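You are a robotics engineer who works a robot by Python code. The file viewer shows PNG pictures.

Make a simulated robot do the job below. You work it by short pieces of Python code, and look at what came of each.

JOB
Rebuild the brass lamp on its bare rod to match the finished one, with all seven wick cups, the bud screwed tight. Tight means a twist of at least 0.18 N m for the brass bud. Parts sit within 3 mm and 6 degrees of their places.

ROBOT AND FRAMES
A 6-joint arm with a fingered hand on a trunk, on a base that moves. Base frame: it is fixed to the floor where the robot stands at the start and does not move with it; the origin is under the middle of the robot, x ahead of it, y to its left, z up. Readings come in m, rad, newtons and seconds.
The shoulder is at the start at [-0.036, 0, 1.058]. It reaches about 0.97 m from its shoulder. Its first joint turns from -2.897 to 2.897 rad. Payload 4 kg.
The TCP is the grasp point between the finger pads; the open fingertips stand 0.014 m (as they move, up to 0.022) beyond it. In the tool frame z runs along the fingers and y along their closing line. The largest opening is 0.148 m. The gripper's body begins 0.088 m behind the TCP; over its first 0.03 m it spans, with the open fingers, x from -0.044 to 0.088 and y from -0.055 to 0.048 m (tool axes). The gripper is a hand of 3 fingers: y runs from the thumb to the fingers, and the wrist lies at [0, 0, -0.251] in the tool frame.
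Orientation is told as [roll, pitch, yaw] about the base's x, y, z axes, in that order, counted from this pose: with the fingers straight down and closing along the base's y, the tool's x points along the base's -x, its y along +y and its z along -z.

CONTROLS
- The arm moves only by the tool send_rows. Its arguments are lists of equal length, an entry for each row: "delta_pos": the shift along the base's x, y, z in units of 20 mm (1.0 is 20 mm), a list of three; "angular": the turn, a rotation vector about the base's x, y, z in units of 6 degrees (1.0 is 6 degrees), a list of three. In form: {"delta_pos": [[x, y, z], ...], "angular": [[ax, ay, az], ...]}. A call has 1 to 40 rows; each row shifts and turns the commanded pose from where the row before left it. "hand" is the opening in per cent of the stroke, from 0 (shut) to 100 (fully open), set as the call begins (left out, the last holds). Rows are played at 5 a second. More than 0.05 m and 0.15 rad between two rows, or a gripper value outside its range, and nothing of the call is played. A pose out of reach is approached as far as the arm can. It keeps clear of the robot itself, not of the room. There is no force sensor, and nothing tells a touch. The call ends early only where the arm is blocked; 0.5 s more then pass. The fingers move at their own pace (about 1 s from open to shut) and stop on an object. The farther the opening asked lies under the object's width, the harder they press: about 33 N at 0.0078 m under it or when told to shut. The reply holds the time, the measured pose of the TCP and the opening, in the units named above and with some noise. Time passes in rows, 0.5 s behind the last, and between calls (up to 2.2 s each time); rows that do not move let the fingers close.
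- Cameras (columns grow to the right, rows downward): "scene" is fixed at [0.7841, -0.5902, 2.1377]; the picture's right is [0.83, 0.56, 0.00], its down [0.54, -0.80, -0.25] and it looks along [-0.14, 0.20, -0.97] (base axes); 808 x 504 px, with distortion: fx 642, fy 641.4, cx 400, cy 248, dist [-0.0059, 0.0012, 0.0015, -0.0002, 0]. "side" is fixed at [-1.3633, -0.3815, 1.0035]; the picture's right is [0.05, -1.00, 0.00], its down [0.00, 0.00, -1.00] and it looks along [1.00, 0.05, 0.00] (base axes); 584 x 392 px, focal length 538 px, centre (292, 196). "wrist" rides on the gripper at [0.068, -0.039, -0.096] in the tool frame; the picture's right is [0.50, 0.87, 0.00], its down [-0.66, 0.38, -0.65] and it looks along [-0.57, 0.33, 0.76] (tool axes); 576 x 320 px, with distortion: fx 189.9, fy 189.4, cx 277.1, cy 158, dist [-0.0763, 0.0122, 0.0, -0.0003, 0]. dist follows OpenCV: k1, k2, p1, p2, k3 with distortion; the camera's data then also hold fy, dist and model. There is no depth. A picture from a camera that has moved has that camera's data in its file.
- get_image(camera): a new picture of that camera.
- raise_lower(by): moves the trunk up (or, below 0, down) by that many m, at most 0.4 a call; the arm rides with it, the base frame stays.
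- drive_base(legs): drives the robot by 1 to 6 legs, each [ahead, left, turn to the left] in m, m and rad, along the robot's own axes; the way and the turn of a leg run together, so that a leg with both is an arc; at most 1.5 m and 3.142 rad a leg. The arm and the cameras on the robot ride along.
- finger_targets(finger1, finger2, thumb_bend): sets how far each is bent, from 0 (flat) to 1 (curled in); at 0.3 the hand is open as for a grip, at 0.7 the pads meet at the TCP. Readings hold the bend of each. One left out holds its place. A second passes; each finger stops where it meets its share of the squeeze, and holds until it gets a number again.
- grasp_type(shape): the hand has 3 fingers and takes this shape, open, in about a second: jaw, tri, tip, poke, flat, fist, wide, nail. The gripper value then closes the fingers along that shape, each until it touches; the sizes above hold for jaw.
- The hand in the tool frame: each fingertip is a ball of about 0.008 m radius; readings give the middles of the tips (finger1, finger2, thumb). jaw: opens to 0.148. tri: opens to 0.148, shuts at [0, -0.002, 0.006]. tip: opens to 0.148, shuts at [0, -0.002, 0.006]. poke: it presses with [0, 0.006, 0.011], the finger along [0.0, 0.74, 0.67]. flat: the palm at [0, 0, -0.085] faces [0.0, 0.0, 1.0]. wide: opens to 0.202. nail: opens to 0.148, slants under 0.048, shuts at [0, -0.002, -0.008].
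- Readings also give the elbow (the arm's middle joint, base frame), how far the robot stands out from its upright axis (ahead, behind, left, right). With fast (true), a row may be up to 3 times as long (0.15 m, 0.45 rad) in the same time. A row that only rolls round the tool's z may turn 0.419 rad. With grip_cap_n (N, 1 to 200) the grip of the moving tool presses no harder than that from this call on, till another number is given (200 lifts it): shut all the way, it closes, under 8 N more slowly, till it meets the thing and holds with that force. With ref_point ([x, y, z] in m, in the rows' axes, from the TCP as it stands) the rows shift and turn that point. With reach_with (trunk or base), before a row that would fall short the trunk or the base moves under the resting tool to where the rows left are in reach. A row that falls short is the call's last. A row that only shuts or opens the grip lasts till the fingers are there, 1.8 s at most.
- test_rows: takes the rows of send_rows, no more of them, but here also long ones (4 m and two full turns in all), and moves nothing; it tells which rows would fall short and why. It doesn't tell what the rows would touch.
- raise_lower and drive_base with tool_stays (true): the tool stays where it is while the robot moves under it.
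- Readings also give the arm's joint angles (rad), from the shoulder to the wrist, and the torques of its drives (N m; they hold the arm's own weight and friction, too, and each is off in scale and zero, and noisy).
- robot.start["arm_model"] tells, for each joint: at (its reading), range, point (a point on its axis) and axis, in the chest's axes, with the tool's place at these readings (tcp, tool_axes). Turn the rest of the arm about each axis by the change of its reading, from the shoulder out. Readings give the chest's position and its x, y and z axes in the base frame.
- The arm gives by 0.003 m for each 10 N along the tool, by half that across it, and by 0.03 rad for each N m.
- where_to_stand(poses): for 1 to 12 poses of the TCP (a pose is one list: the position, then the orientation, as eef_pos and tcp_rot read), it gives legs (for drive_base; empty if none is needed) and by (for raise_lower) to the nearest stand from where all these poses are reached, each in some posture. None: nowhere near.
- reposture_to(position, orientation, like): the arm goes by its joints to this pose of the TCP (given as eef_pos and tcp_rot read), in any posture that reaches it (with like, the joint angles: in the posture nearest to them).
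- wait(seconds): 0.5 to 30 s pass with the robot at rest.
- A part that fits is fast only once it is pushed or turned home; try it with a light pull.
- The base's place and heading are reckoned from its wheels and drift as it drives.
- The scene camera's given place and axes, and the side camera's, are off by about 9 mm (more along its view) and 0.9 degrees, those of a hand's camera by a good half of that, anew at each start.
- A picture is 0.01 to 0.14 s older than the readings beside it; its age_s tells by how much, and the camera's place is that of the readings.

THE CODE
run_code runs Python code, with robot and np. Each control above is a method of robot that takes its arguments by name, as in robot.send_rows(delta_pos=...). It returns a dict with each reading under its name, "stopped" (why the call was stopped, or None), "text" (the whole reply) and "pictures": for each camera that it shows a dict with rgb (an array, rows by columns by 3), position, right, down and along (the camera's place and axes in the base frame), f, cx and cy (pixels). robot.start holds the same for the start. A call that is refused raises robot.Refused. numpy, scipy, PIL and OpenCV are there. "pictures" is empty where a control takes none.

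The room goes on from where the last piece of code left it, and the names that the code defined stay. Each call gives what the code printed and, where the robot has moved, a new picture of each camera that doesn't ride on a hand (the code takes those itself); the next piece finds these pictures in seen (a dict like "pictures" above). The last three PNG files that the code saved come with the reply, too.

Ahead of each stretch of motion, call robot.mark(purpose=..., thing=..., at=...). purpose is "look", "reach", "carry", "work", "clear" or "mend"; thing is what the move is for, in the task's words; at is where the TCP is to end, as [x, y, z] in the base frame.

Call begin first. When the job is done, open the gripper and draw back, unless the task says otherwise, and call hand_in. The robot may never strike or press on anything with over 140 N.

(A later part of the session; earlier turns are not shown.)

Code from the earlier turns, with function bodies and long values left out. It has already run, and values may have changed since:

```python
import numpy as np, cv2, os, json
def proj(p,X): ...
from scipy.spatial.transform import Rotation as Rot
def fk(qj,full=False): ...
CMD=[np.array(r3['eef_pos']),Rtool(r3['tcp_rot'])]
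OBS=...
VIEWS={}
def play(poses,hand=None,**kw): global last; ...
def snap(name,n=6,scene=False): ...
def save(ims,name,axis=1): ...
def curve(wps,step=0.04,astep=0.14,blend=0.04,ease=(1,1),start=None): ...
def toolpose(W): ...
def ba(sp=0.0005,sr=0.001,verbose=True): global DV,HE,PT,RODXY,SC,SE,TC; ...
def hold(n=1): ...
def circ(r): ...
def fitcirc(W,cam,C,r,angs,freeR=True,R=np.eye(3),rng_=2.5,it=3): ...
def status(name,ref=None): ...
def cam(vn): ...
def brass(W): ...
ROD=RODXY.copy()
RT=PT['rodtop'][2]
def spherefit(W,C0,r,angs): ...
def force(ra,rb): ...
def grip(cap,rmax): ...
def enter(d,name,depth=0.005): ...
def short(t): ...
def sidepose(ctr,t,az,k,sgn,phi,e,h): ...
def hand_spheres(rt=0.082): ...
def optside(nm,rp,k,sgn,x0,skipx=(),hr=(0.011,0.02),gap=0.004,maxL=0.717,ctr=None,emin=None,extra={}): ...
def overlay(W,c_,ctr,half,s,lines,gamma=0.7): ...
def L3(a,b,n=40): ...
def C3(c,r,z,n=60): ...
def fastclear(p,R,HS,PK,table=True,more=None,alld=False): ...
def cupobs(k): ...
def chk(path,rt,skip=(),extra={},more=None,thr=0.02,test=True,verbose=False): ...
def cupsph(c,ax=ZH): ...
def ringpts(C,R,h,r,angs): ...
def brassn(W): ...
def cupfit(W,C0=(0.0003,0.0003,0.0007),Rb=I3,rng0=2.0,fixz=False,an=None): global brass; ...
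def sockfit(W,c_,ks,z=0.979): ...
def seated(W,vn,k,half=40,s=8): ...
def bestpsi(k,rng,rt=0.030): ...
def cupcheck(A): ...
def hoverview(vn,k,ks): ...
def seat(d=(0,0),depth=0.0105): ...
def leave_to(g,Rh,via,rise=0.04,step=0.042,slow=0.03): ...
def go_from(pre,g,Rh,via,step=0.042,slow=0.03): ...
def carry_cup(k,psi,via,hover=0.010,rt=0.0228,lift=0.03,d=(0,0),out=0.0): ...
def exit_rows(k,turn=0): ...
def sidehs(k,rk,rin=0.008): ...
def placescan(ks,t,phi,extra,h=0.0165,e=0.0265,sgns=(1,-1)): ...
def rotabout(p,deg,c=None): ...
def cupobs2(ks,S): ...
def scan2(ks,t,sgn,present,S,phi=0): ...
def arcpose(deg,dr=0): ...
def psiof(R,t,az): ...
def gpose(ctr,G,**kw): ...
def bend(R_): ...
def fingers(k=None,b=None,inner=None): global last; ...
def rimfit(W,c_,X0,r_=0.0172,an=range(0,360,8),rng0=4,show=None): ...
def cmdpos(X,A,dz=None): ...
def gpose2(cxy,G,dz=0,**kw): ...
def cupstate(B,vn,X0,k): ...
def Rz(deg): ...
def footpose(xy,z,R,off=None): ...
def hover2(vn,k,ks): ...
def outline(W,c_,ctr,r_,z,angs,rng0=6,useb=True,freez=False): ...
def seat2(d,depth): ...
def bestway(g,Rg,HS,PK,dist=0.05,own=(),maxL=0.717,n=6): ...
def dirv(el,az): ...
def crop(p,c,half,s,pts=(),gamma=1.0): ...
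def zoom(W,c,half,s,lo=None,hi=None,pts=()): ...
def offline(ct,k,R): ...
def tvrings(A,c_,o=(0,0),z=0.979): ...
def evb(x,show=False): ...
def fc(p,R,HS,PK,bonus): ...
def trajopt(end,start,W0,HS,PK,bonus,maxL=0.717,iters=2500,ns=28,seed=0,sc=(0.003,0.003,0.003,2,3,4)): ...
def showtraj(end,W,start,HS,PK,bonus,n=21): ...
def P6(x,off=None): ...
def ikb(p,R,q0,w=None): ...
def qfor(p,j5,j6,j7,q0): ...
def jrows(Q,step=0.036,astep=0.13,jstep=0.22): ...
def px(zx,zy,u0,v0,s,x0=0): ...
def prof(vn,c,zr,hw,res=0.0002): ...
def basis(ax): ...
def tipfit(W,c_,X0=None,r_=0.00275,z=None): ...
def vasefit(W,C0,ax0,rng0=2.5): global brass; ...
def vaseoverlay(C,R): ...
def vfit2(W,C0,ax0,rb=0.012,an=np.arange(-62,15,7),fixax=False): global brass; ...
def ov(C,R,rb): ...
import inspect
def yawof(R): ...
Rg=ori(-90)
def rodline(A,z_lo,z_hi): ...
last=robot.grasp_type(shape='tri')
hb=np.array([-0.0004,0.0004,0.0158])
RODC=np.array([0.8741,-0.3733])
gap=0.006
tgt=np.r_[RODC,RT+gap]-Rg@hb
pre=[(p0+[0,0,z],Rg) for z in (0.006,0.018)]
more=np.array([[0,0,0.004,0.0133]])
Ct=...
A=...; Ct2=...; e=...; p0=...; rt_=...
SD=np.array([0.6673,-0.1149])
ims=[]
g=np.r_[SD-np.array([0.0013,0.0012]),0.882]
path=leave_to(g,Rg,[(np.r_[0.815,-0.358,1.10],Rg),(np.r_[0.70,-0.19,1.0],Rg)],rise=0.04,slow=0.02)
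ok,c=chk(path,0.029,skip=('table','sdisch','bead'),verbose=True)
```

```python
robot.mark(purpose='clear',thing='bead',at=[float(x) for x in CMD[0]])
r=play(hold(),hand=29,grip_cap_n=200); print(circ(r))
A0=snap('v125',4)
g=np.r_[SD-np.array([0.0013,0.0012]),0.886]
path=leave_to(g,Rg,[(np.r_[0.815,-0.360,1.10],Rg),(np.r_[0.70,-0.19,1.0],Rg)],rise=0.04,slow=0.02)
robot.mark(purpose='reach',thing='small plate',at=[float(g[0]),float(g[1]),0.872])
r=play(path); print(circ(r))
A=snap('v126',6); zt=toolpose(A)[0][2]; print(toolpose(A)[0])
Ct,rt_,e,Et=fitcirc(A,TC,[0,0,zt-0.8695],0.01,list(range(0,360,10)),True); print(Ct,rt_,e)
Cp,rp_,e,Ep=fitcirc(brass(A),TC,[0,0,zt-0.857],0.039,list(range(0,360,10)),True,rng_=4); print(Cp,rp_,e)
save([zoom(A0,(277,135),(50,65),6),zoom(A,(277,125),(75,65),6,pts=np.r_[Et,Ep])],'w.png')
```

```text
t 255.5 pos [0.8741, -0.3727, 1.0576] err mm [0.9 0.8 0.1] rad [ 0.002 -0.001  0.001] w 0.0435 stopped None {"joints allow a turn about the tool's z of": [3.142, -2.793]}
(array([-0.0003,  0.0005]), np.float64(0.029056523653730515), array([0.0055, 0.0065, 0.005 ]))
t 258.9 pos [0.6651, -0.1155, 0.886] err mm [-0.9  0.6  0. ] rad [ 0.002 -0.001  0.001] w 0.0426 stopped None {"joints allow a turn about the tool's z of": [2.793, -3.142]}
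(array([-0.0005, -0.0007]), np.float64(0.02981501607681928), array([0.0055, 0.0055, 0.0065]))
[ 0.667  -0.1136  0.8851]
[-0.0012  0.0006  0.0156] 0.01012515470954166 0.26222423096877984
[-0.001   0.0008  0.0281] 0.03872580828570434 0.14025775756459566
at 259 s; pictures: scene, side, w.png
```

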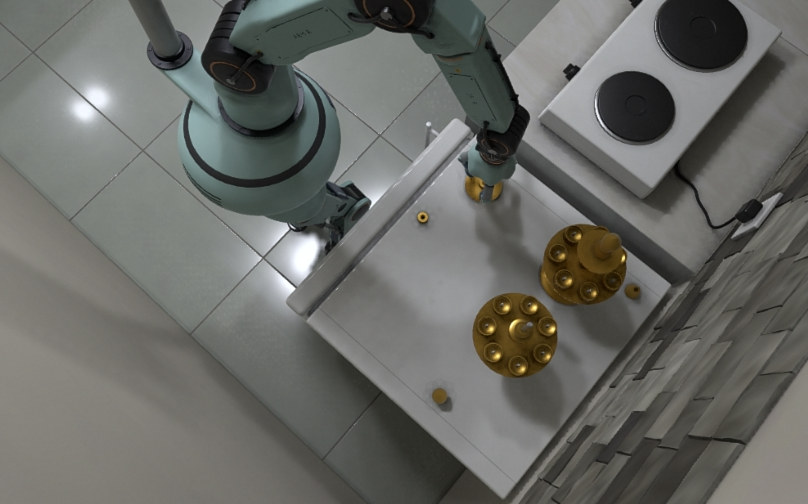

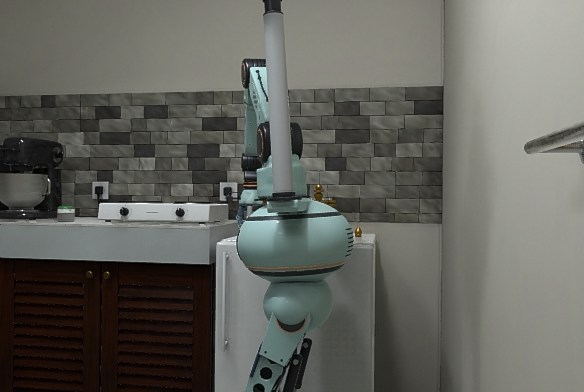

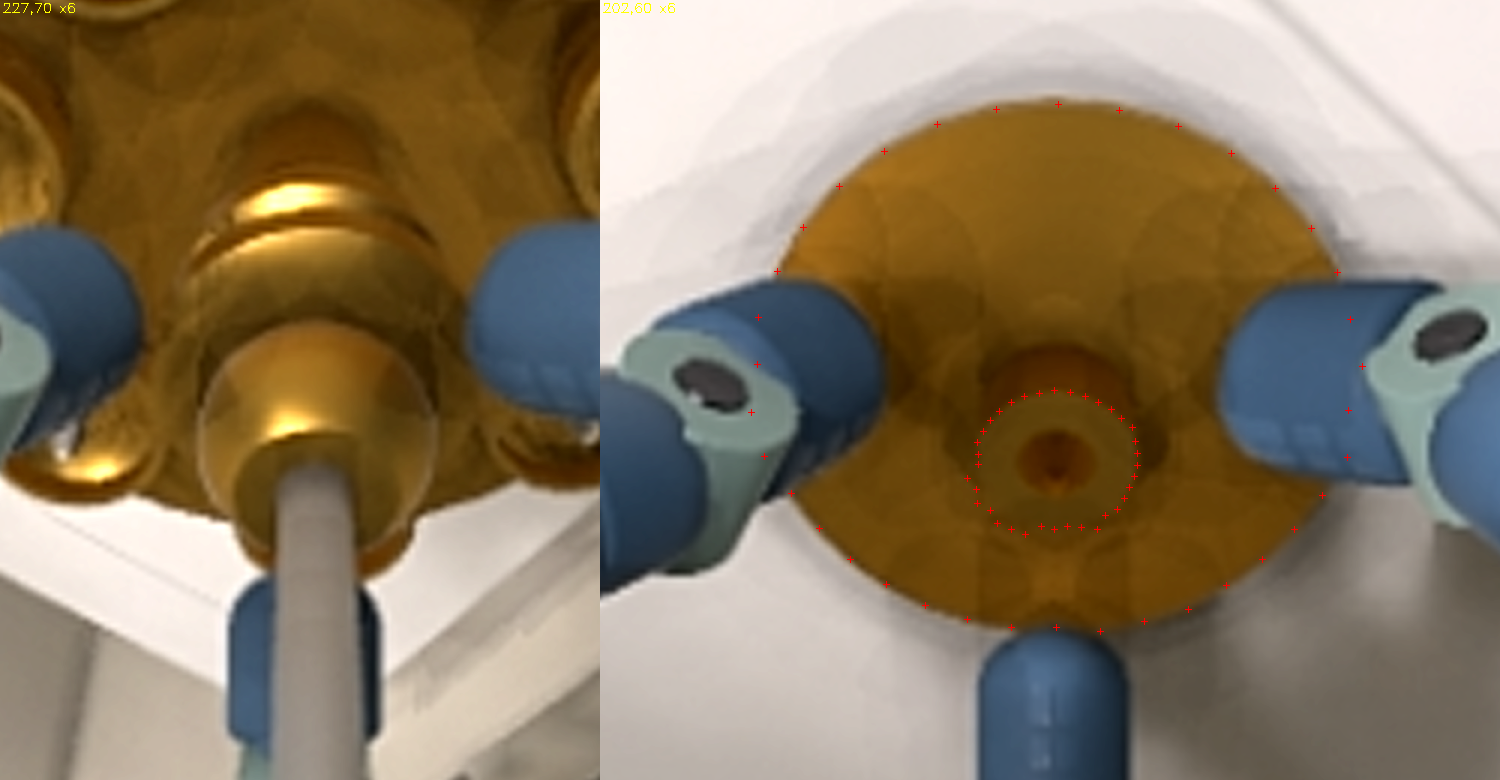

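```python
cd=np.array([0.866,-0.5,0])
for z in (0.8695,0.862,0.860,0.858,0.856,0.854): print(z,proj(TC,np.r_[Ct[:2],zt-z]+cd*0.0101)[0])
g_=A['avg'].mean(2)[105:132,275:281].mean(1); print(np.c_[np.arange(105,132),np.round(g_)].T)
save(zoom(A,(277,128),(30,28),14,lo=20,hi=110),'w.png')
```

```text
0.8695 [277.3217 124.9279]
0.862 [277.313  119.6564]
0.86 [277.3108 118.3264]
0.858 [277.3086 117.0262]
0.856 [277.3065 115.7549]
0.854 [277.3044 114.5115]
[[105. 106. 107. 108. 109. 110. 111. 112. 113. 114. 115. 116. 117. 118. 119. 120. 121. 122. 123. 124. 125. 126. 127. 128. 129. 130. 131.]
 [ 66.  66.  66.  65.  68.  68.  66.  63.  59.  55.  51.  49.  39.  34.  37.  39.  40.  42.  43.  44.  54.  58.  57.  56.  57.  57.  52.]]
at 259 s; pictures: w.png
```

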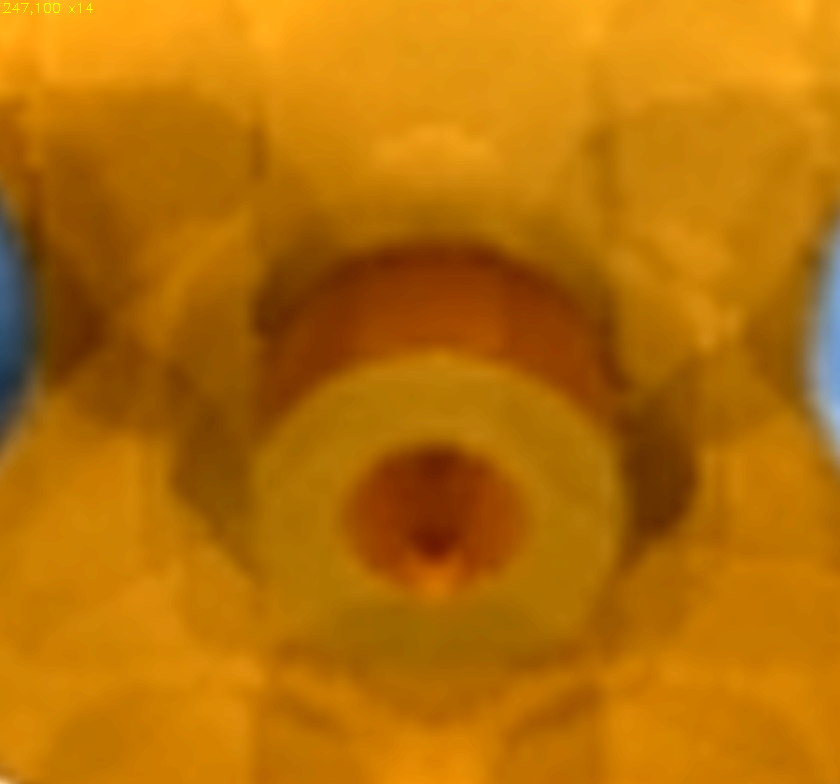

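```python
d=CMD[1]@np.r_[Ct[:2]-np.array([-0.0004,0.0004]),0]; p1=CMD[0]+d
r0=last
r=play([(np.r_[p1[:2],z],Rg) for z in (0.879,0.8745,0.8725)],hand=22); print(force(r0,r))
ok=grip(10,0.0185); print(ok)
A=snap('v127',6); zt=toolpose(A)[0][2]; print(toolpose(A)[0])
Ct,rt_,e,Et=fitcirc(A,TC,[0,0,0.0023],0.01,list(range(0,360,10)),True); print(Ct,rt_,e)
Cp,rp_,e,Ep=fitcirc(brass(A),TC,[0,0,0.0148],0.039,list(range(0,360,10)),True,rng_=4); print(Cp,rp_,e)
save(zoom(A,(277,135),(75,65),7,pts=np.r_[Et,Ep]),'w.png')
```

```text
t 260.0 pos [0.6669, -0.1176, 0.8735] err mm [ 0.7 -0.7  1. ] rad [ 0.002 -0.001  0.001] w 0.0315 stopped None {"joints allow a turn about the tool's z of": [2.793, -3.142]}
[ 0.  -0.2  1.7]
t 260.7 pos [0.666, -0.1171, 0.8723] err mm [-0.2 -0.2 -0.2] rad [ 0.002 -0.001  0.001] w 0.0165 stopped None {"joints allow a turn about the tool's z of": [2.793, -3.142]}
grip [0.0008 0.0009] 0.0167 [0.0059 0.0052 0.006 ]
True
[ 0.6674 -0.116   0.875 ]
[ 0.0014 -0.0004  0.0023] 0.00981848724784936 0.08081127044090065
[ 0.0011 -0.0003  0.0148] 0.0382983566861324 0.202199242366842
at 261 s; pictures: scene, side, w.png
```

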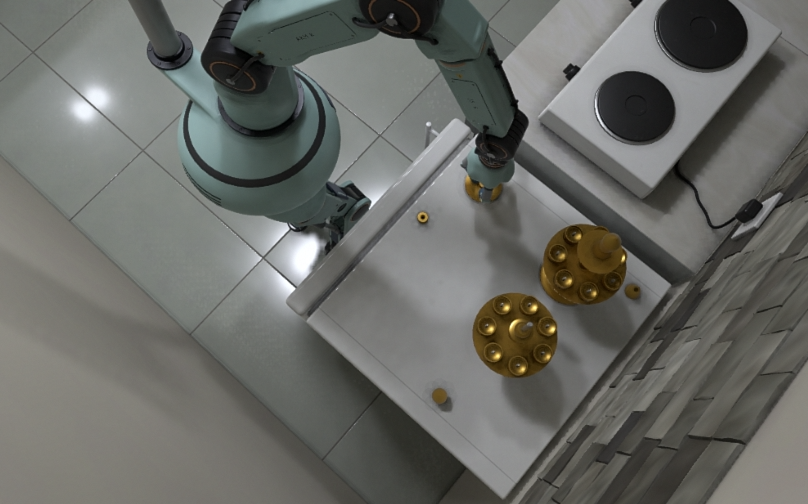

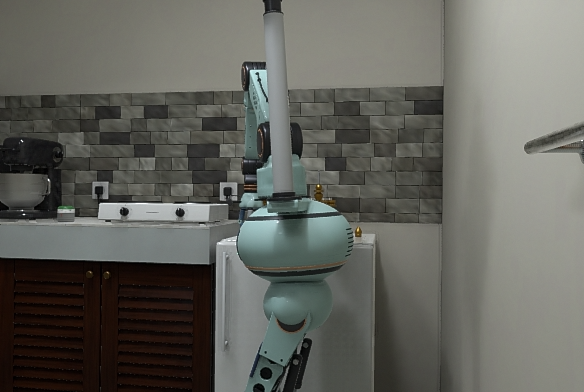

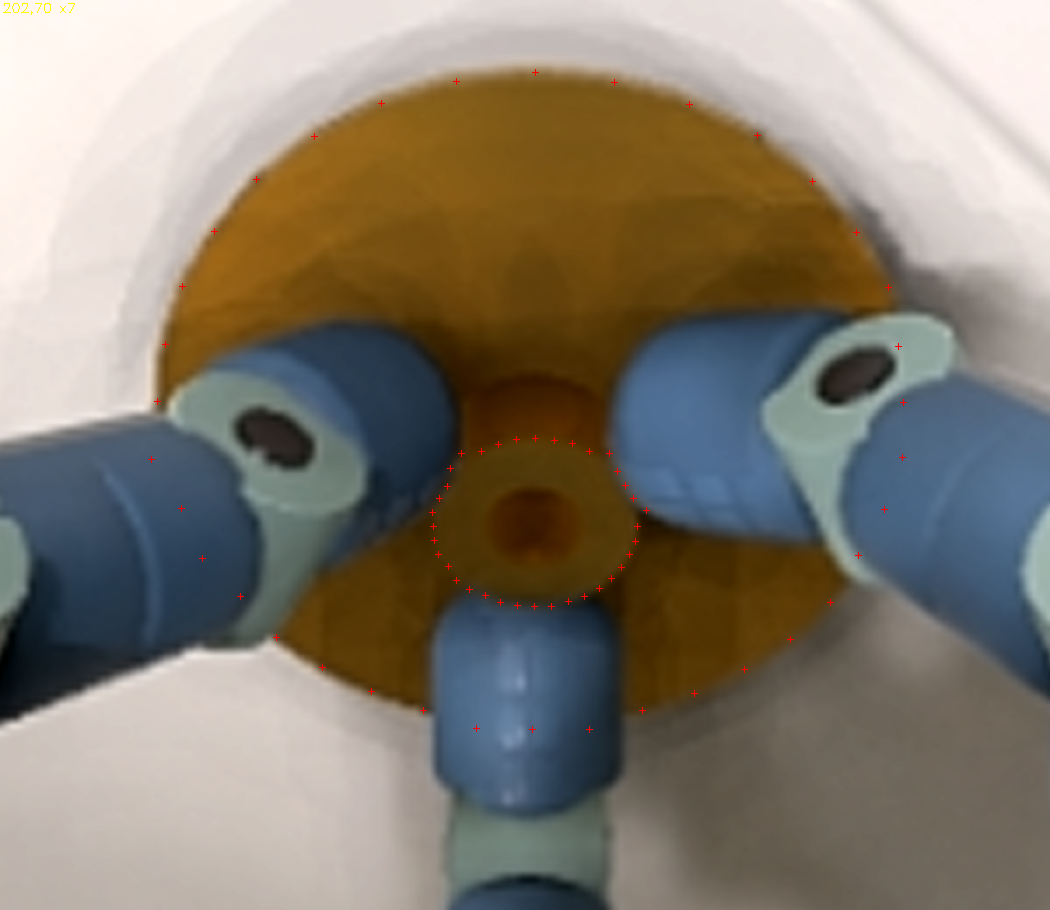

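```python
def avgpose(n=20):
    P=[toolpose(robot.get_image(camera='wrist')['pictures']['wrist']) for _ in range(n)]
    return np.mean([p for p,_ in P],0),np.std([p for p,_ in P],0),Rot.from_matrix([R for _,R in P]).mean().as_matrix()
print(avgpose(12)); print(fk(last['joint angles'])[0])
for v in ('v126','v127'):
    W=VIEWS[v]; z0=0.0156 if v=='v126' else 0.0035
    angs=list(range(-100,41,7))+list(range(115,140,7))+list(range(160,185,7))
    ang_pl=[a for a in range(0,360,6)]
    Cp,rp_,e,Ep=fitcirc(brass(W),TC,[0,0,z0+0.0125],0.0387,ang_pl,True,rng_=4); print(v,'plate',np.round(Cp*1e3,2),round(rp_*1e3,2),round(e,2), 'depth for r=38.73:',round(((z0+0.0125+0.0994)*0.03873/rp_-0.0994)*1e3,2))
    Ct,rt_,e,Et=fitcirc(W,TC,[0,0,z0],0.01,list(range(0,360,10)),True); print('  top',np.round(Ct*1e3,2),round(rt_*1e3,2),round(e,2))
    Ch,rh_,e,Eh=fitcirc(W,TC,Ct,0.0045,list(range(0,360,15)),True,rng_=1.5); print('  hole',np.round(Ch*1e3,2),round(rh_*1e3,2),round(e,2))
tips=np.array(last['fingertips'])
pts=np.concatenate([proj(TC,[t+0.008*np.array([np.cos(a),np.sin(a),0]) for a in np.linspace(0,6.28,16)]) for t in tips])
save(zoom(VIEWS['v127'],(277,135),(40,35),12,lo=10,hi=150,pts=pts),'w.png')
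```

```text
(array([ 0.6674, -0.116 ,  0.875 ]), array([0., 0., 0.]), array([[ 0.0009,  1.    , -0.0015],
       [ 1.    , -0.0009,  0.0033],
       [ 0.0033, -0.0015, -1.    ]]))
[ 0.667  -0.1172  0.8741]
v126 plate [-0.81  0.91 28.1 ] 38.71 0.21 depth for r=38.73: 28.17
  top [-1.21  0.62 15.6 ] 10.12 0.26
  hole [-0.8   0.62 15.6 ] 4.55 0.06
v127 plate [ 0.59  0.11 16.  ] 38.62 0.19 depth for r=38.73: 16.34
  top [0.66 0.01 3.5 ] 9.94 0.08
  hole [ 0.75 -0.13  3.5 ] 4.34 0.09
at 261 s; pictures: w.png
```

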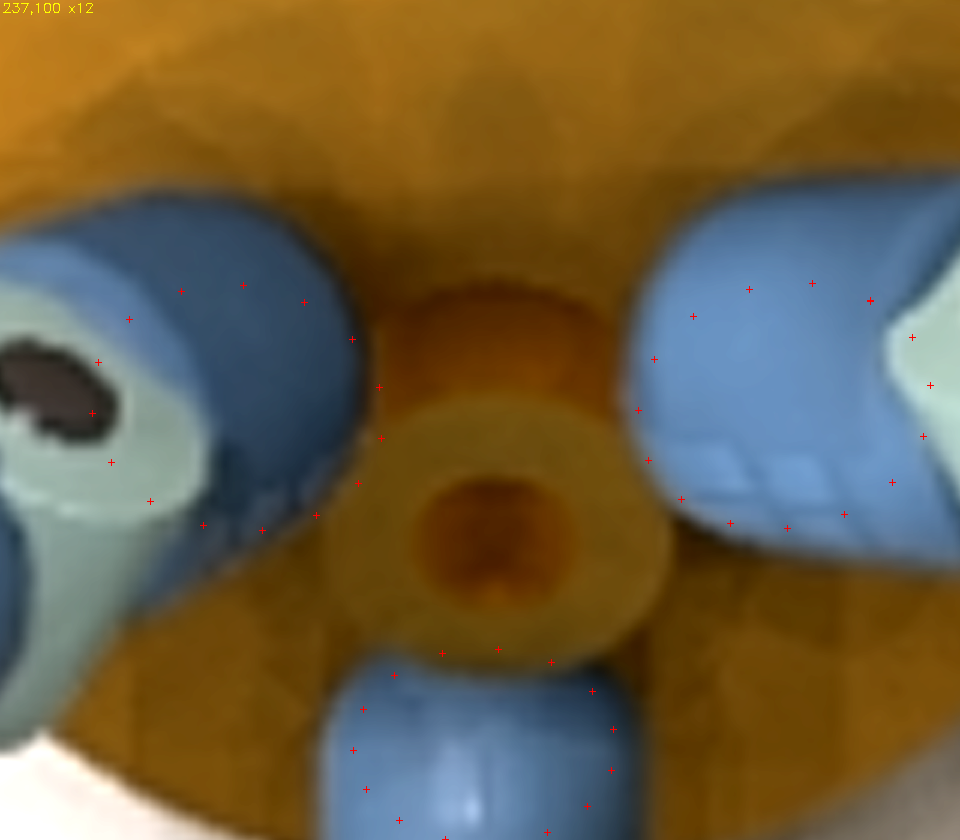

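```python
OBS.pop('sdisc',None); OBS.pop('sdisch',None)
def platefit(W,z0=0.0038):
    Cp,rp_,e,Ep=fitcirc(brass(W),TC,[0.0005,0,z0+0.0125],0.0387,list(range(0,360,6)),True,rng_=4)
    Ct,rt_,e2,Et=fitcirc(W,TC,[0.0005,0,z0],0.01,list(range(0,360,10)),True)
    print('plate',np.round(Cp*1e3,2),round(rp_*1e3,2),round(e,2),'depth',round(((z0+0.0125+0.0994)*0.03873/rp_-0.0994)*1e3,2),'top',np.round(Ct*1e3,2),round(rt_*1e3,2)); return Cp,Ct,np.r_[Ep,Et]
platefit(VIEWS['v127'])
hb=np.array([0.0004,0.0002,0.0243]); gap=0.007; tgt=np.r_[RODC,RT+gap]-Rg@hb; p0=CMD[0].copy()
pre=[(p0+[0,0,z],Rg) for z in (0.005,0.012,0.022)]
path=pre+curve([(p0+[0,0,0.07],Rg),(np.r_[0.72,-0.215,1.06],Rg),(np.r_[0.81,-0.33,tgt[2]+0.016],Rg),(tgt+[0,0,0.014],Rg)],step=0.036,blend=[0.03,0.06,0.04],start=pre[-1],ease=(1,0))+[(tgt+[0,0,z],Rg) for z in (0.006,0.002,0)]
more=np.array([[r_*np.cos(a),r_*np.sin(a),0.019,0.0053] for r_ in (0.034,0.02) for a in np.linspace(0,6.28,20,endpoint=False)])
ok,c=chk(path,0.017,skip=('table',),more=more)
robot.mark(purpose='carry',thing='small plate',at=[float(tgt[0]),float(tgt[1]),1.087])
r=play(path[:3]); print(circ(r)); A=snap('v128',6); Cp,Ct,E=platefit(A)
save(zoom(A,(277,135),(75,65),7,pts=E),'w.png')
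```

```text
plate [ 0.34  0.18 16.3 ] 38.72 0.22 depth 16.34 top [0.47 0.13 3.8 ] 9.97
rows 20 clear {'rod': (13.6, 19)} L 0.706 j7 [-0.22  0.17] j6min 0.45 dq 0.28
every row is in reach
t 261.7 pos [0.6673, -0.1163, 0.8926] err mm [ 1.1  0.6 -1.9] rad [ 0.002 -0.001 -0.001] w 0.0171 stopped None {"joints allow a turn about the tool's z of": [2.793, -3.142]}
(array([0.0007, 0.0004]), np.float64(0.01527280665209504), array([0.006 , 0.0042, 0.0056]))
plate [ 0.43  0.26 16.3 ] 38.95 0.21 depth 15.66 top [1.02 0.2  3.8 ] 9.87
at 262 s; pictures: scene, side, w.png
```

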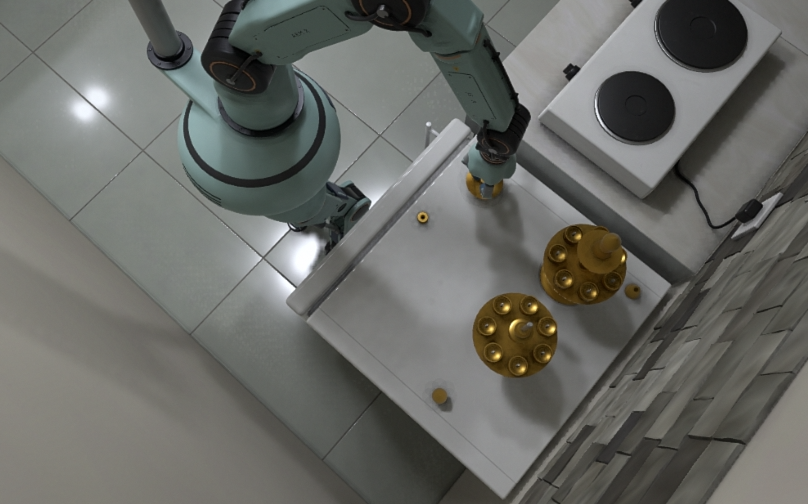

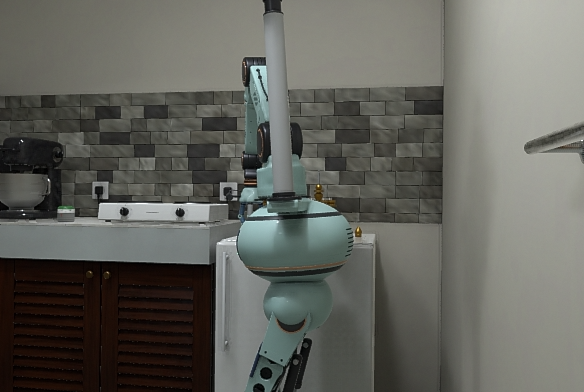

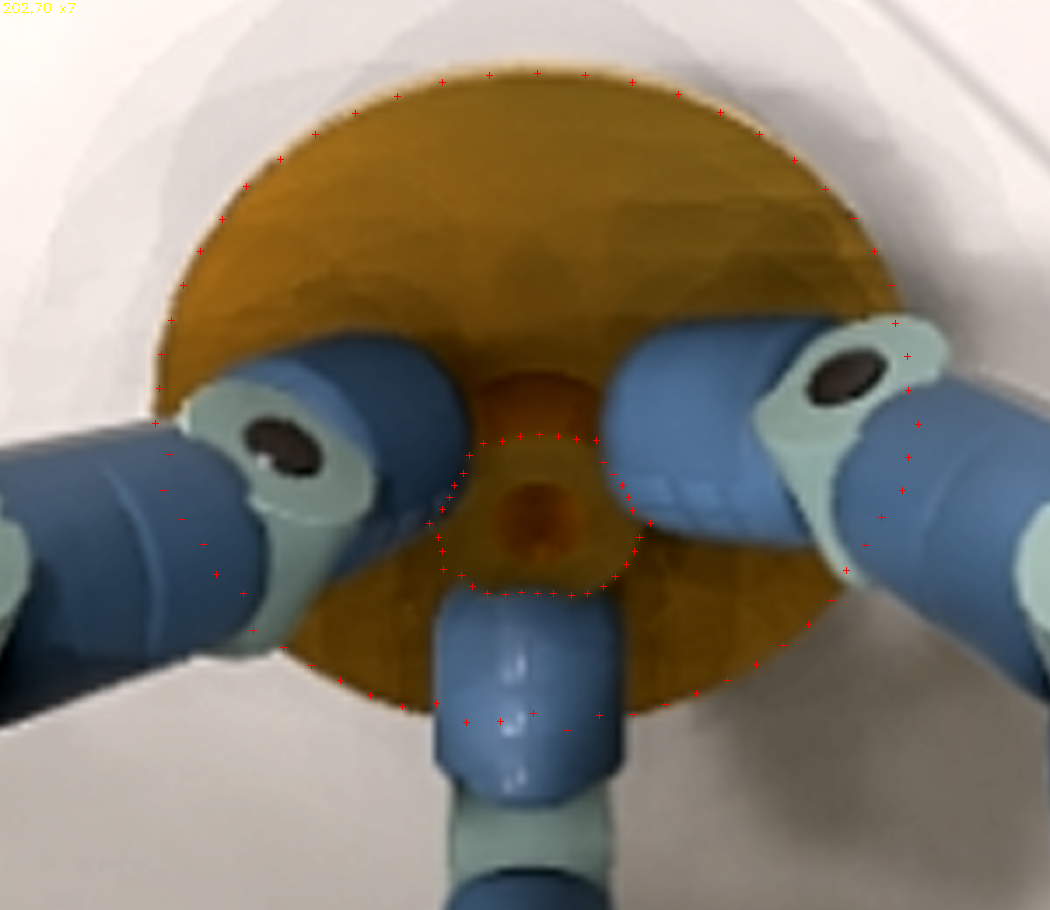

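```python
r=play(path[3:]); A=status('v129'); Cp,Ct,E=platefit(A)
p,R=toolpose(A); print(p,R[:,2],'h',p+R@hb)
c_=cam('v129'); x,E2=outline(A,c_,ROD,0.0773,0.979,range(0,360,6),rng0=3)
save(zoom(A,(277,115),(100,85),5,pts=np.r_[E,E2]),'w.png')
```

```text
t 265.4 pos [0.8738, -0.3736, 1.1518] err mm [-0.1  0.1 -0.2] rad [ 0.002 -0.001  0.001] w 0.0161 stopped None {"joints allow a turn about the tool's z of": [3.142, -2.793]}
fk-cmd [ 1.3 -0.5  1.3] tq [1.69, -27.57, 0.5, -7.63, 0.12, -0.06, 0.25] circ (array([0.0016, 0.0006]), np.float64(0.015487036320332454), array([0.0054, 0.0054, 0.0055]))
plate [ 1.21  0.8  16.3 ] 39.51 0.42 depth 14.03 top [ 1.24 -0.03  3.8 ] 9.89
[ 0.8755 -0.3727  1.1533] [-0.0023  0.0031 -1.    ] h [ 0.8756 -0.3722  1.129 ]
ctr off [ 0.1 -1.4 -0. ] res 1.46
at 265 s; pictures: scene, side, w.png
```

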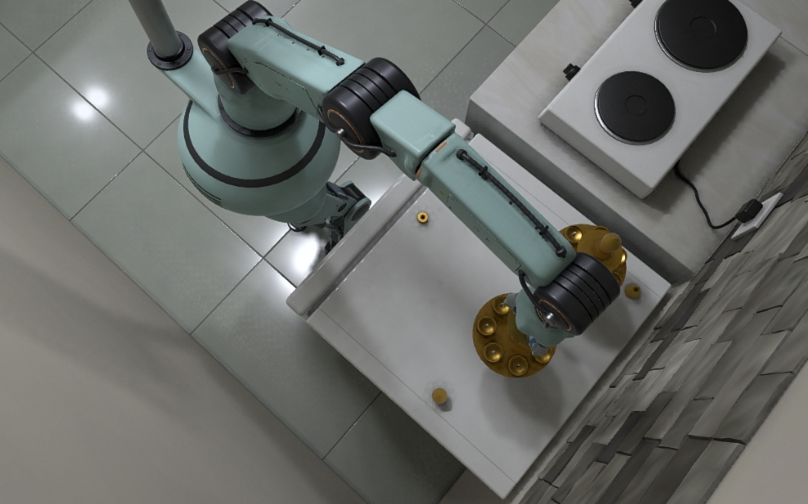

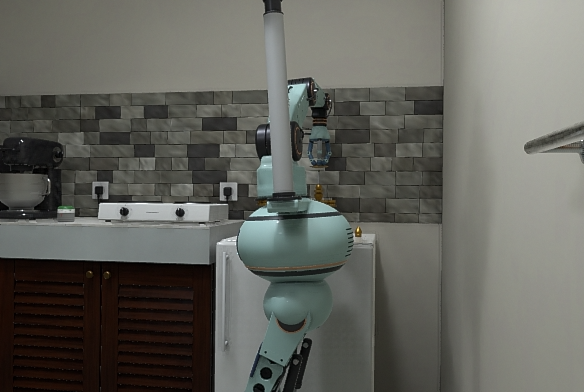

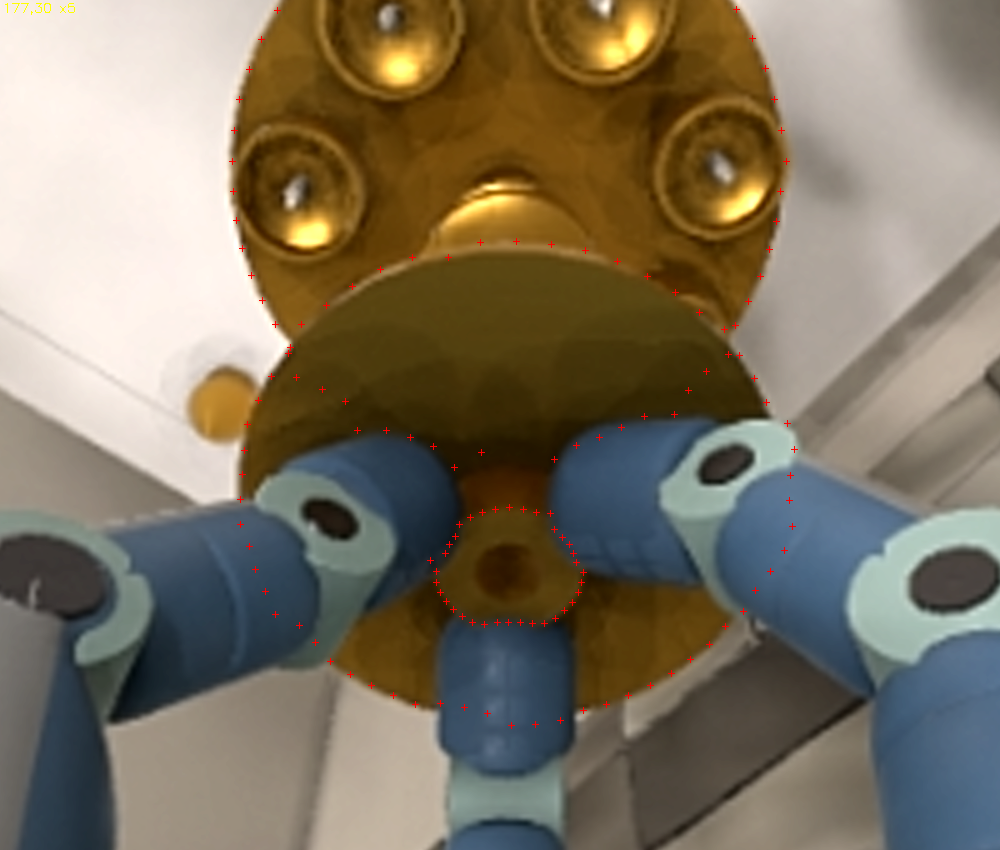

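```python
import io,contextlib
def quiet(f,*a,**k):
    with contextlib.redirect_stdout(io.StringIO()): return f(*a,**k)
print({k:np.round(OBS[k][0],4) for k in ['s0','s1','s2','s3','s4','s5','s6']}, OBS['s0'])
def cupsin(v,zr=0.9965):
    W=VIEWS[v]; c_=cam(v); out={}
    for k in ['s0','s1','s2','s3','s4','s5','s6']:
        q_=proj(c_,np.r_[OBS[k][0],zr])[0]
        if 22<q_[1]<85:
            x,E=quiet(outline,W,c_,OBS[k][0],0.0172,zr,range(0,360,10),rng0=2.5,useb=False); out[k]=x[:2]
    return out
CU={v:cupsin(v) for v in ('v116','v117','v122','v123','v129')}
for v in CU: print(v,{k:np.round((x-OBS[k][0])*1e3,1).tolist() for k,x in CU[v].items()},np.round(toolpose(VIEWS[v])[0],4),np.round(VIEWS[v]['cmd'][0],4))
vis=[a for a in range(0,360,5) if (a>=295 or a<=5) or (115<=a<=135) or (165<=a<=185) or (250<=a<295) or (5<a<25)]
for v in ('v127','v128','v129'):
    Cp,rp_,e,Ep=fitcirc(VIEWS[v],TC,[0.0005,0,0.0163],0.0387,vis,True,rng_=3); print(v,np.round(Cp*1e3,2),rp_,e)
    Ch,rh_,e,Eh=fitcirc(VIEWS[v],TC,[0.001,0,0.0038],0.0045,list(range(0,360,15)),True,rng_=1.5); print('  hole',np.round(Ch*1e3,2),round(rh_*1e3,2),round(e,2))
save(zoom(A,(277,115),(100,85),5,pts=np.r_[Ep,Eh]),'w.png')
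```

```text
{'s0': array([ 0.9065, -0.4191]), 's1': array([ 0.932 , -0.3778]), 's2': array([ 0.9156, -0.332 ]), 's3': array([ 0.8695, -0.3164]), 's4': array([ 0.8286, -0.3426]), 's5': array([ 0.8236, -0.391 ]), 's6': array([ 0.8583, -0.425 ])} (array([ 0.9065, -0.4191]), 0.0172, 0.974, 0.9954999999999999)
v116 {'s2': [-0.6, 1.4], 's3': [-1.0, -1.4], 's4': [1.0, -0.5], 's5': [0.2, 0.7]} [ 0.8769 -0.3725  1.1276] [ 0.8746 -0.3732  1.127 ]
v117 {'s2': [0.1, 1.1], 's3': [-0.3, 0.8], 's4': [-0.6, -0.5], 's5': [1.0, 0.3]} [ 0.8761 -0.3721  1.1147] [ 0.8739 -0.3731  1.1148]
v122 {'s2': [-0.4, 1.3], 's3': [-0.7, 1.0], 's4': [-0.8, -0.4], 's5': [1.2, 0.5]} [ 0.8765 -0.3719  1.1398] [ 0.8737 -0.3729  1.1425]
v123 {'s2': [0.3, 1.7], 's3': [-0.2, 1.5], 's4': [-0.4, 0.0], 's5': [1.1, 1.0]} [ 0.8754 -0.372   1.1316] [ 0.8732 -0.3735  1.1315]
v129 {'s2': [-0.4, 1.2], 's3': [-0.8, 1.0], 's4': [-1.1, -0.6], 's5': [0.5, 0.4]} [ 0.8755 -0.3727  1.1533] [ 0.8739 -0.3737  1.152 ]
v127 [ 0.48  0.24 16.3 ] 0.03912742721034146 0.1968551065053975
  hole [ 0.56 -0.02  3.8 ] 4.36 0.09
v128 [ 0.22  0.47 16.3 ] 0.0393889037235204 0.16032623714475752
  hole [1.17 0.17 3.8 ] 4.37 0.18
v129 [ 0.52  0.93 16.3 ] 0.039455626197450404 0.10700631264334154
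  hole [1.04 0.06 3.8 ] 4.56 0.12
at 265 s; pictures: w.png
```

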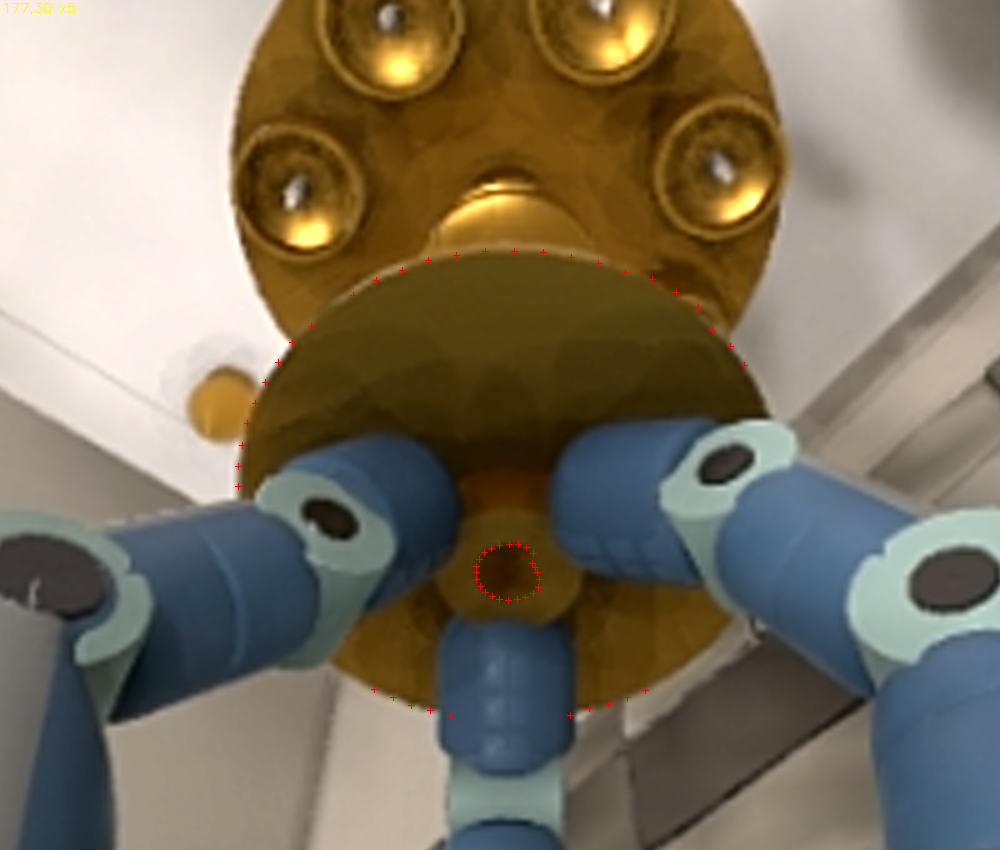

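```python
ok,A,F=enter(np.array([-0.0006,-0.0004,0.007]),'v130',depth=0.006); print(ok)
Cp2,rp_,e,Ep=fitcirc(A,TC,[0.0005,0,0.0163],0.0387,vis,True,rng_=3); print(np.round(Cp2*1e3,2),rp_,e)
save(zoom(A,(277,125),(80,75),6,pts=Ep),'w.png')
```

```text
t 266.5 pos [0.8751, -0.3753, 1.1367] err mm [ 1.8 -1.2 -2.3] rad [ 0.002 -0.001  0.001] w 0.0162 stopped None {"joints allow a turn about the tool's z of": [3.142, -2.793]}
fk-cmd [ 1.2 -0.3  0.3] tq [1.55, -26.95, 0.43, -7.49, 0.06, -0.04, 0.22] circ (array([0.0007, 0.0003]), np.float64(0.01500504316234104), array([0.0059, 0.005 , 0.0055]))
z lag mm -1.0 force [0.1 0.1 0.7]
True
[ 0.32  0.94 16.3 ] 0.0394824626684501 0.08954279340839949
at 267 s; pictures: scene, side, w.png
```

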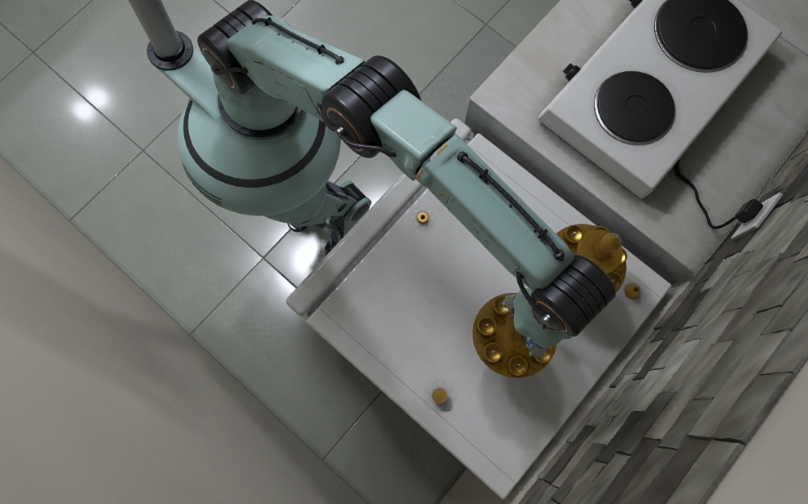

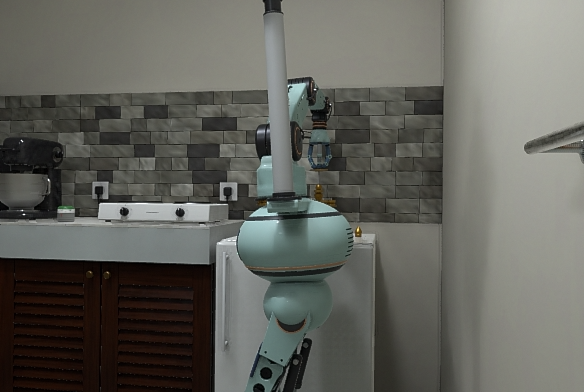

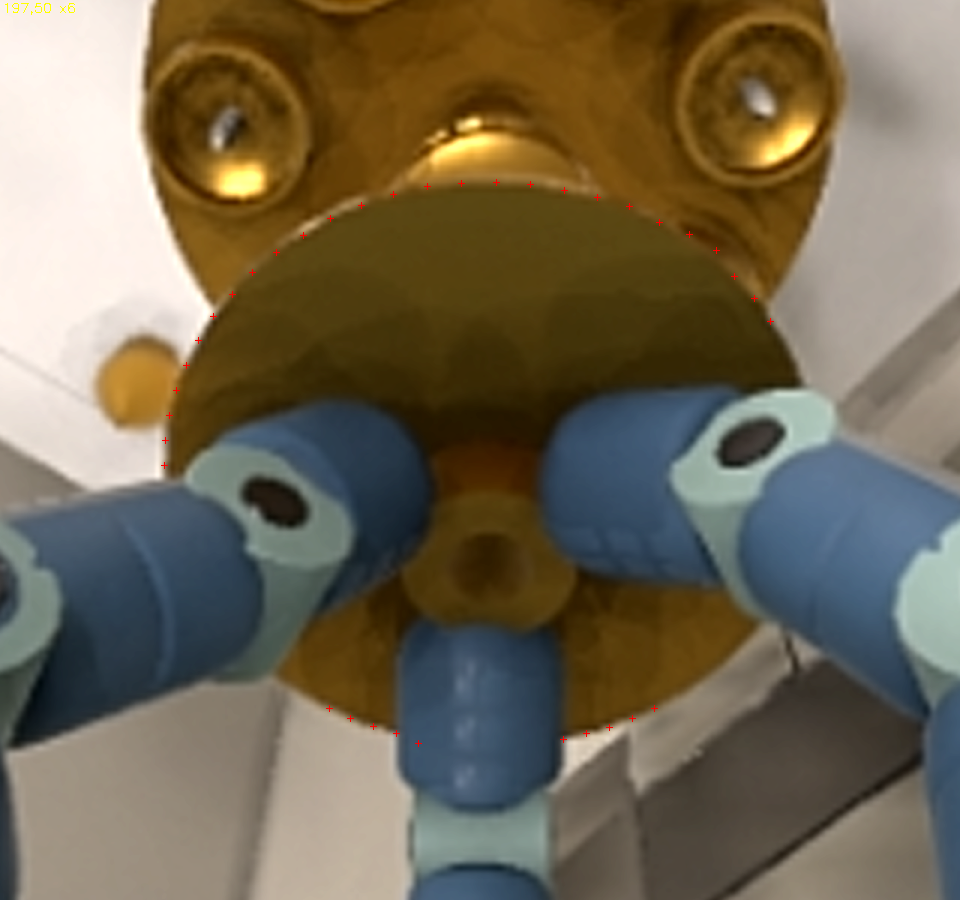

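```python
r0=last; p0=CMD[0].copy()
r=play([(np.r_[p0[:2],z],Rg) for z in (1.133,1.123,1.110,1.097,1.090,1.087)]); print(force(r0,r),circ(r))
A=snap('v131',6); print(toolpose(A)[0])
Cp2,rp_,e,Ep=fitcirc(A,TC,[0.0005,0,0.0163],0.0387,vis,True,rng_=3); print(np.round(Cp2*1e3,2),rp_,e)
save(zoom(A,(277,135),(80,75),6,pts=Ep),'w.png')
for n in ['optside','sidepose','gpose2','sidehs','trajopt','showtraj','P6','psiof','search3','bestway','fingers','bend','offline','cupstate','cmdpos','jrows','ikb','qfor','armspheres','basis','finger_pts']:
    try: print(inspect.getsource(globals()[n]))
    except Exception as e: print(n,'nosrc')
```

```text
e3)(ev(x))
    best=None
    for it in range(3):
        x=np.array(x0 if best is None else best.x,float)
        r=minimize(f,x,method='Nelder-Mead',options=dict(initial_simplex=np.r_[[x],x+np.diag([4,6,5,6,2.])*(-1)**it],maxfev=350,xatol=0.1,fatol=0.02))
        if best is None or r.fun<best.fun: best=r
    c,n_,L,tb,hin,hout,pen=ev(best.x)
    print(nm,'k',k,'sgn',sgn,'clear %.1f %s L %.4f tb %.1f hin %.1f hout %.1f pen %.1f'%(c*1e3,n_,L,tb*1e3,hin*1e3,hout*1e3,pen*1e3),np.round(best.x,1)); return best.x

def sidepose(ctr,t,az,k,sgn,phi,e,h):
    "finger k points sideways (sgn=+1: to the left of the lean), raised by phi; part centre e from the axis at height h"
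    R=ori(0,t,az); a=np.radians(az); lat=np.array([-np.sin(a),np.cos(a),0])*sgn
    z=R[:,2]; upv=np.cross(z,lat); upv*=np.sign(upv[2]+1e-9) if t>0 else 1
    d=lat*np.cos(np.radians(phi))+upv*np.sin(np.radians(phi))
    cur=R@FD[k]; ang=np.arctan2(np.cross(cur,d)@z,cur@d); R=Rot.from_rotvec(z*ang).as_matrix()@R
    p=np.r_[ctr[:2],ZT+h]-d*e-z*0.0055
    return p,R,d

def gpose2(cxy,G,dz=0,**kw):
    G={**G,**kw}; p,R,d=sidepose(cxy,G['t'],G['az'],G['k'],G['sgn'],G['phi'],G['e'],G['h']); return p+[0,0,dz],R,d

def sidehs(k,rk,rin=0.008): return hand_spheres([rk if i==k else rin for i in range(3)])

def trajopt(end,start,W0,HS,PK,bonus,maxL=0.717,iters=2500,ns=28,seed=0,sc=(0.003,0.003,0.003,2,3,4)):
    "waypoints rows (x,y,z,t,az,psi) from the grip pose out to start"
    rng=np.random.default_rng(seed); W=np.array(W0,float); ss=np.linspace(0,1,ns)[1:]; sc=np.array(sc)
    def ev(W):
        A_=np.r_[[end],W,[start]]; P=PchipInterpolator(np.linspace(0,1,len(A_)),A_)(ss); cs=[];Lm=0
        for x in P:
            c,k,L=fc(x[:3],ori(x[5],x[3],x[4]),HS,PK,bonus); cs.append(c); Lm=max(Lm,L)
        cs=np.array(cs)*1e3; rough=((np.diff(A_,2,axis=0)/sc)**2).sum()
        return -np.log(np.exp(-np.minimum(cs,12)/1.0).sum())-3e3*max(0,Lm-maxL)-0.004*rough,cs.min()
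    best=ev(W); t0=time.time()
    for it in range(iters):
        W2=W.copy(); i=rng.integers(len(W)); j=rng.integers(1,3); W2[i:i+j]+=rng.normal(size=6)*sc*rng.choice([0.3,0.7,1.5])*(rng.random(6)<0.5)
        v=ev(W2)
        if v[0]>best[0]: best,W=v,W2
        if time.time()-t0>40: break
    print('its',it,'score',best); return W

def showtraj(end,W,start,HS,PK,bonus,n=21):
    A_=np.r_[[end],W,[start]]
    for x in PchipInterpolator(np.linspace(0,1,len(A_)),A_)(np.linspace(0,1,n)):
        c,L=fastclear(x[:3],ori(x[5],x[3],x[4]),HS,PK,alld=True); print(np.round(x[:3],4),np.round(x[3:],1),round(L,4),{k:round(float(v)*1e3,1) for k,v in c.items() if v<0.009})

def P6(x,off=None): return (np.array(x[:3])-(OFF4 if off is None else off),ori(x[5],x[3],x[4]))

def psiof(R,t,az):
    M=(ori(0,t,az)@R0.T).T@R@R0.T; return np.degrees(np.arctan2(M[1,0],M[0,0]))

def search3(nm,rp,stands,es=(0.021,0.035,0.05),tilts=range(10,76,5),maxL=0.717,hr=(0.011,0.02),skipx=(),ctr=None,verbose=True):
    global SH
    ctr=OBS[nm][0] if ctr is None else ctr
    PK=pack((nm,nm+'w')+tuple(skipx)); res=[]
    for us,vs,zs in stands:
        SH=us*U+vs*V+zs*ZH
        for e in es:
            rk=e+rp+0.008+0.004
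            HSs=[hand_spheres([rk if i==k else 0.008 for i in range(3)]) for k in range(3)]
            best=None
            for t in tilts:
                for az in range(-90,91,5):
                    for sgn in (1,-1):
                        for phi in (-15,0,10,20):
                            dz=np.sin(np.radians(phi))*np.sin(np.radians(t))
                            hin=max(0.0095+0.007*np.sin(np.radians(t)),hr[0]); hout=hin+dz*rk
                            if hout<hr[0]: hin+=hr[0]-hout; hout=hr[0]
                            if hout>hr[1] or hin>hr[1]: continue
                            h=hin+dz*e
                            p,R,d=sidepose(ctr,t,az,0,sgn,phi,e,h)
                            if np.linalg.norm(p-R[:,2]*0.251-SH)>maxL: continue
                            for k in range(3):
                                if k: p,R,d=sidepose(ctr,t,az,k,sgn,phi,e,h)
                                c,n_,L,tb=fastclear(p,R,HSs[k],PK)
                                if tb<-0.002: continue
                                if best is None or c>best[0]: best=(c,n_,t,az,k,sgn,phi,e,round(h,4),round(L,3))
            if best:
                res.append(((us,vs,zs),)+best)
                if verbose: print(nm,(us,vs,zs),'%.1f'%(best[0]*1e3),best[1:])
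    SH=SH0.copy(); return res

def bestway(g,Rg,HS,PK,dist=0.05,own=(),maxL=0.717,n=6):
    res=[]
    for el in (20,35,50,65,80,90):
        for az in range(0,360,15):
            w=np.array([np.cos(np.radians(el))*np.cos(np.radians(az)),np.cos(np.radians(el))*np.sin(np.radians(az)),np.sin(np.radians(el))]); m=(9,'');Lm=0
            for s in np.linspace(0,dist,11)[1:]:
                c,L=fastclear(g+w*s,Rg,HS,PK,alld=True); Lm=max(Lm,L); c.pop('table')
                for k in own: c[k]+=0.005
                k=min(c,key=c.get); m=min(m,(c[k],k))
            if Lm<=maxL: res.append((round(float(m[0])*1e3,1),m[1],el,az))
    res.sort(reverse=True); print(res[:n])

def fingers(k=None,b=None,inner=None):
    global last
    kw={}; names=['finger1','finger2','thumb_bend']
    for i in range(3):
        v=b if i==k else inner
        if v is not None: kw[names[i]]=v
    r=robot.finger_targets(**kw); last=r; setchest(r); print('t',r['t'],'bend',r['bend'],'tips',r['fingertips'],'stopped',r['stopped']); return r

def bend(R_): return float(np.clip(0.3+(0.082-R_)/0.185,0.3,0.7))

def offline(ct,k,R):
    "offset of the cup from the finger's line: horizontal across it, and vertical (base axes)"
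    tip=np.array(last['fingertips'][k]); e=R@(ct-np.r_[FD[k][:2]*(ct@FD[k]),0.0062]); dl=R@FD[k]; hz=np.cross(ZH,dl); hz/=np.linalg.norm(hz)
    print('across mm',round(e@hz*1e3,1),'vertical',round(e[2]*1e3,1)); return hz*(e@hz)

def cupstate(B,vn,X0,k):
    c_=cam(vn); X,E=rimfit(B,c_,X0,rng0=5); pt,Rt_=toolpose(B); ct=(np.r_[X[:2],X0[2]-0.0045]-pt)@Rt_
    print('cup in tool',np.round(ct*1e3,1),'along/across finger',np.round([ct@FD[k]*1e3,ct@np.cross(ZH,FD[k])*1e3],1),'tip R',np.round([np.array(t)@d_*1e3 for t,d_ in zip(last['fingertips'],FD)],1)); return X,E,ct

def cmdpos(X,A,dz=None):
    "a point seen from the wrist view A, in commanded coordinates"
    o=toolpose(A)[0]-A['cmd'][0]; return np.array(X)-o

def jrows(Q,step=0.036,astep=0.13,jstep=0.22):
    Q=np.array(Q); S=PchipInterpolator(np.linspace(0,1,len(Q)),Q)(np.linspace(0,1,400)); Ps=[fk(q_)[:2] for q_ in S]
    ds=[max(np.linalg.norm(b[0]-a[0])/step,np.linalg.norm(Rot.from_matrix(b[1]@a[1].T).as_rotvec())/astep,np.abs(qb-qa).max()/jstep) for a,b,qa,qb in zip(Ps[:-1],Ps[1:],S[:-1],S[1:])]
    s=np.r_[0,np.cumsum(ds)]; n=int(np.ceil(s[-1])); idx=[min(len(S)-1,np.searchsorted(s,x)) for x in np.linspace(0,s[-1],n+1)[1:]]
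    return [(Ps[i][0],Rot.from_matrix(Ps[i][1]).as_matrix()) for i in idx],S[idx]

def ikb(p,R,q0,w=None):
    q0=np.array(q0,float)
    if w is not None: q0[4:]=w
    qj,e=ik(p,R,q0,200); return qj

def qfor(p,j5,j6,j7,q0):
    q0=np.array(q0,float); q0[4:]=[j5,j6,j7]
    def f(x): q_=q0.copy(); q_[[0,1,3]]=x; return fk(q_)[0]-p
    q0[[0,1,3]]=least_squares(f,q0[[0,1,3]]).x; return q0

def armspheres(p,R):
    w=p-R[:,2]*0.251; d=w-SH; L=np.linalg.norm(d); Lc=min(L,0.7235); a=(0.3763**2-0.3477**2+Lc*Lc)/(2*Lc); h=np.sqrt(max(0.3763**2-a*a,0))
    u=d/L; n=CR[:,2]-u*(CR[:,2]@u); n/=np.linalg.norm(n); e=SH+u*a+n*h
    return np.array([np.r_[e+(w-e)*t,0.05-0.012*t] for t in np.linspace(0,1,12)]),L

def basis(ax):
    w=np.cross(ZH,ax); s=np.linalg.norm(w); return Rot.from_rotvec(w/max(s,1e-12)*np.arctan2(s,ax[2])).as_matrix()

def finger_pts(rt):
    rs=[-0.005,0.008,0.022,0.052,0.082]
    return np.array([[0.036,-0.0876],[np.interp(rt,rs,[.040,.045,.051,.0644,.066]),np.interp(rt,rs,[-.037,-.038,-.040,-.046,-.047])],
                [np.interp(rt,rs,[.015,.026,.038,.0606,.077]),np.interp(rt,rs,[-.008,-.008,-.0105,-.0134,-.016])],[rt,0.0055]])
at 268 s; pictures: scene, side, w.png
```

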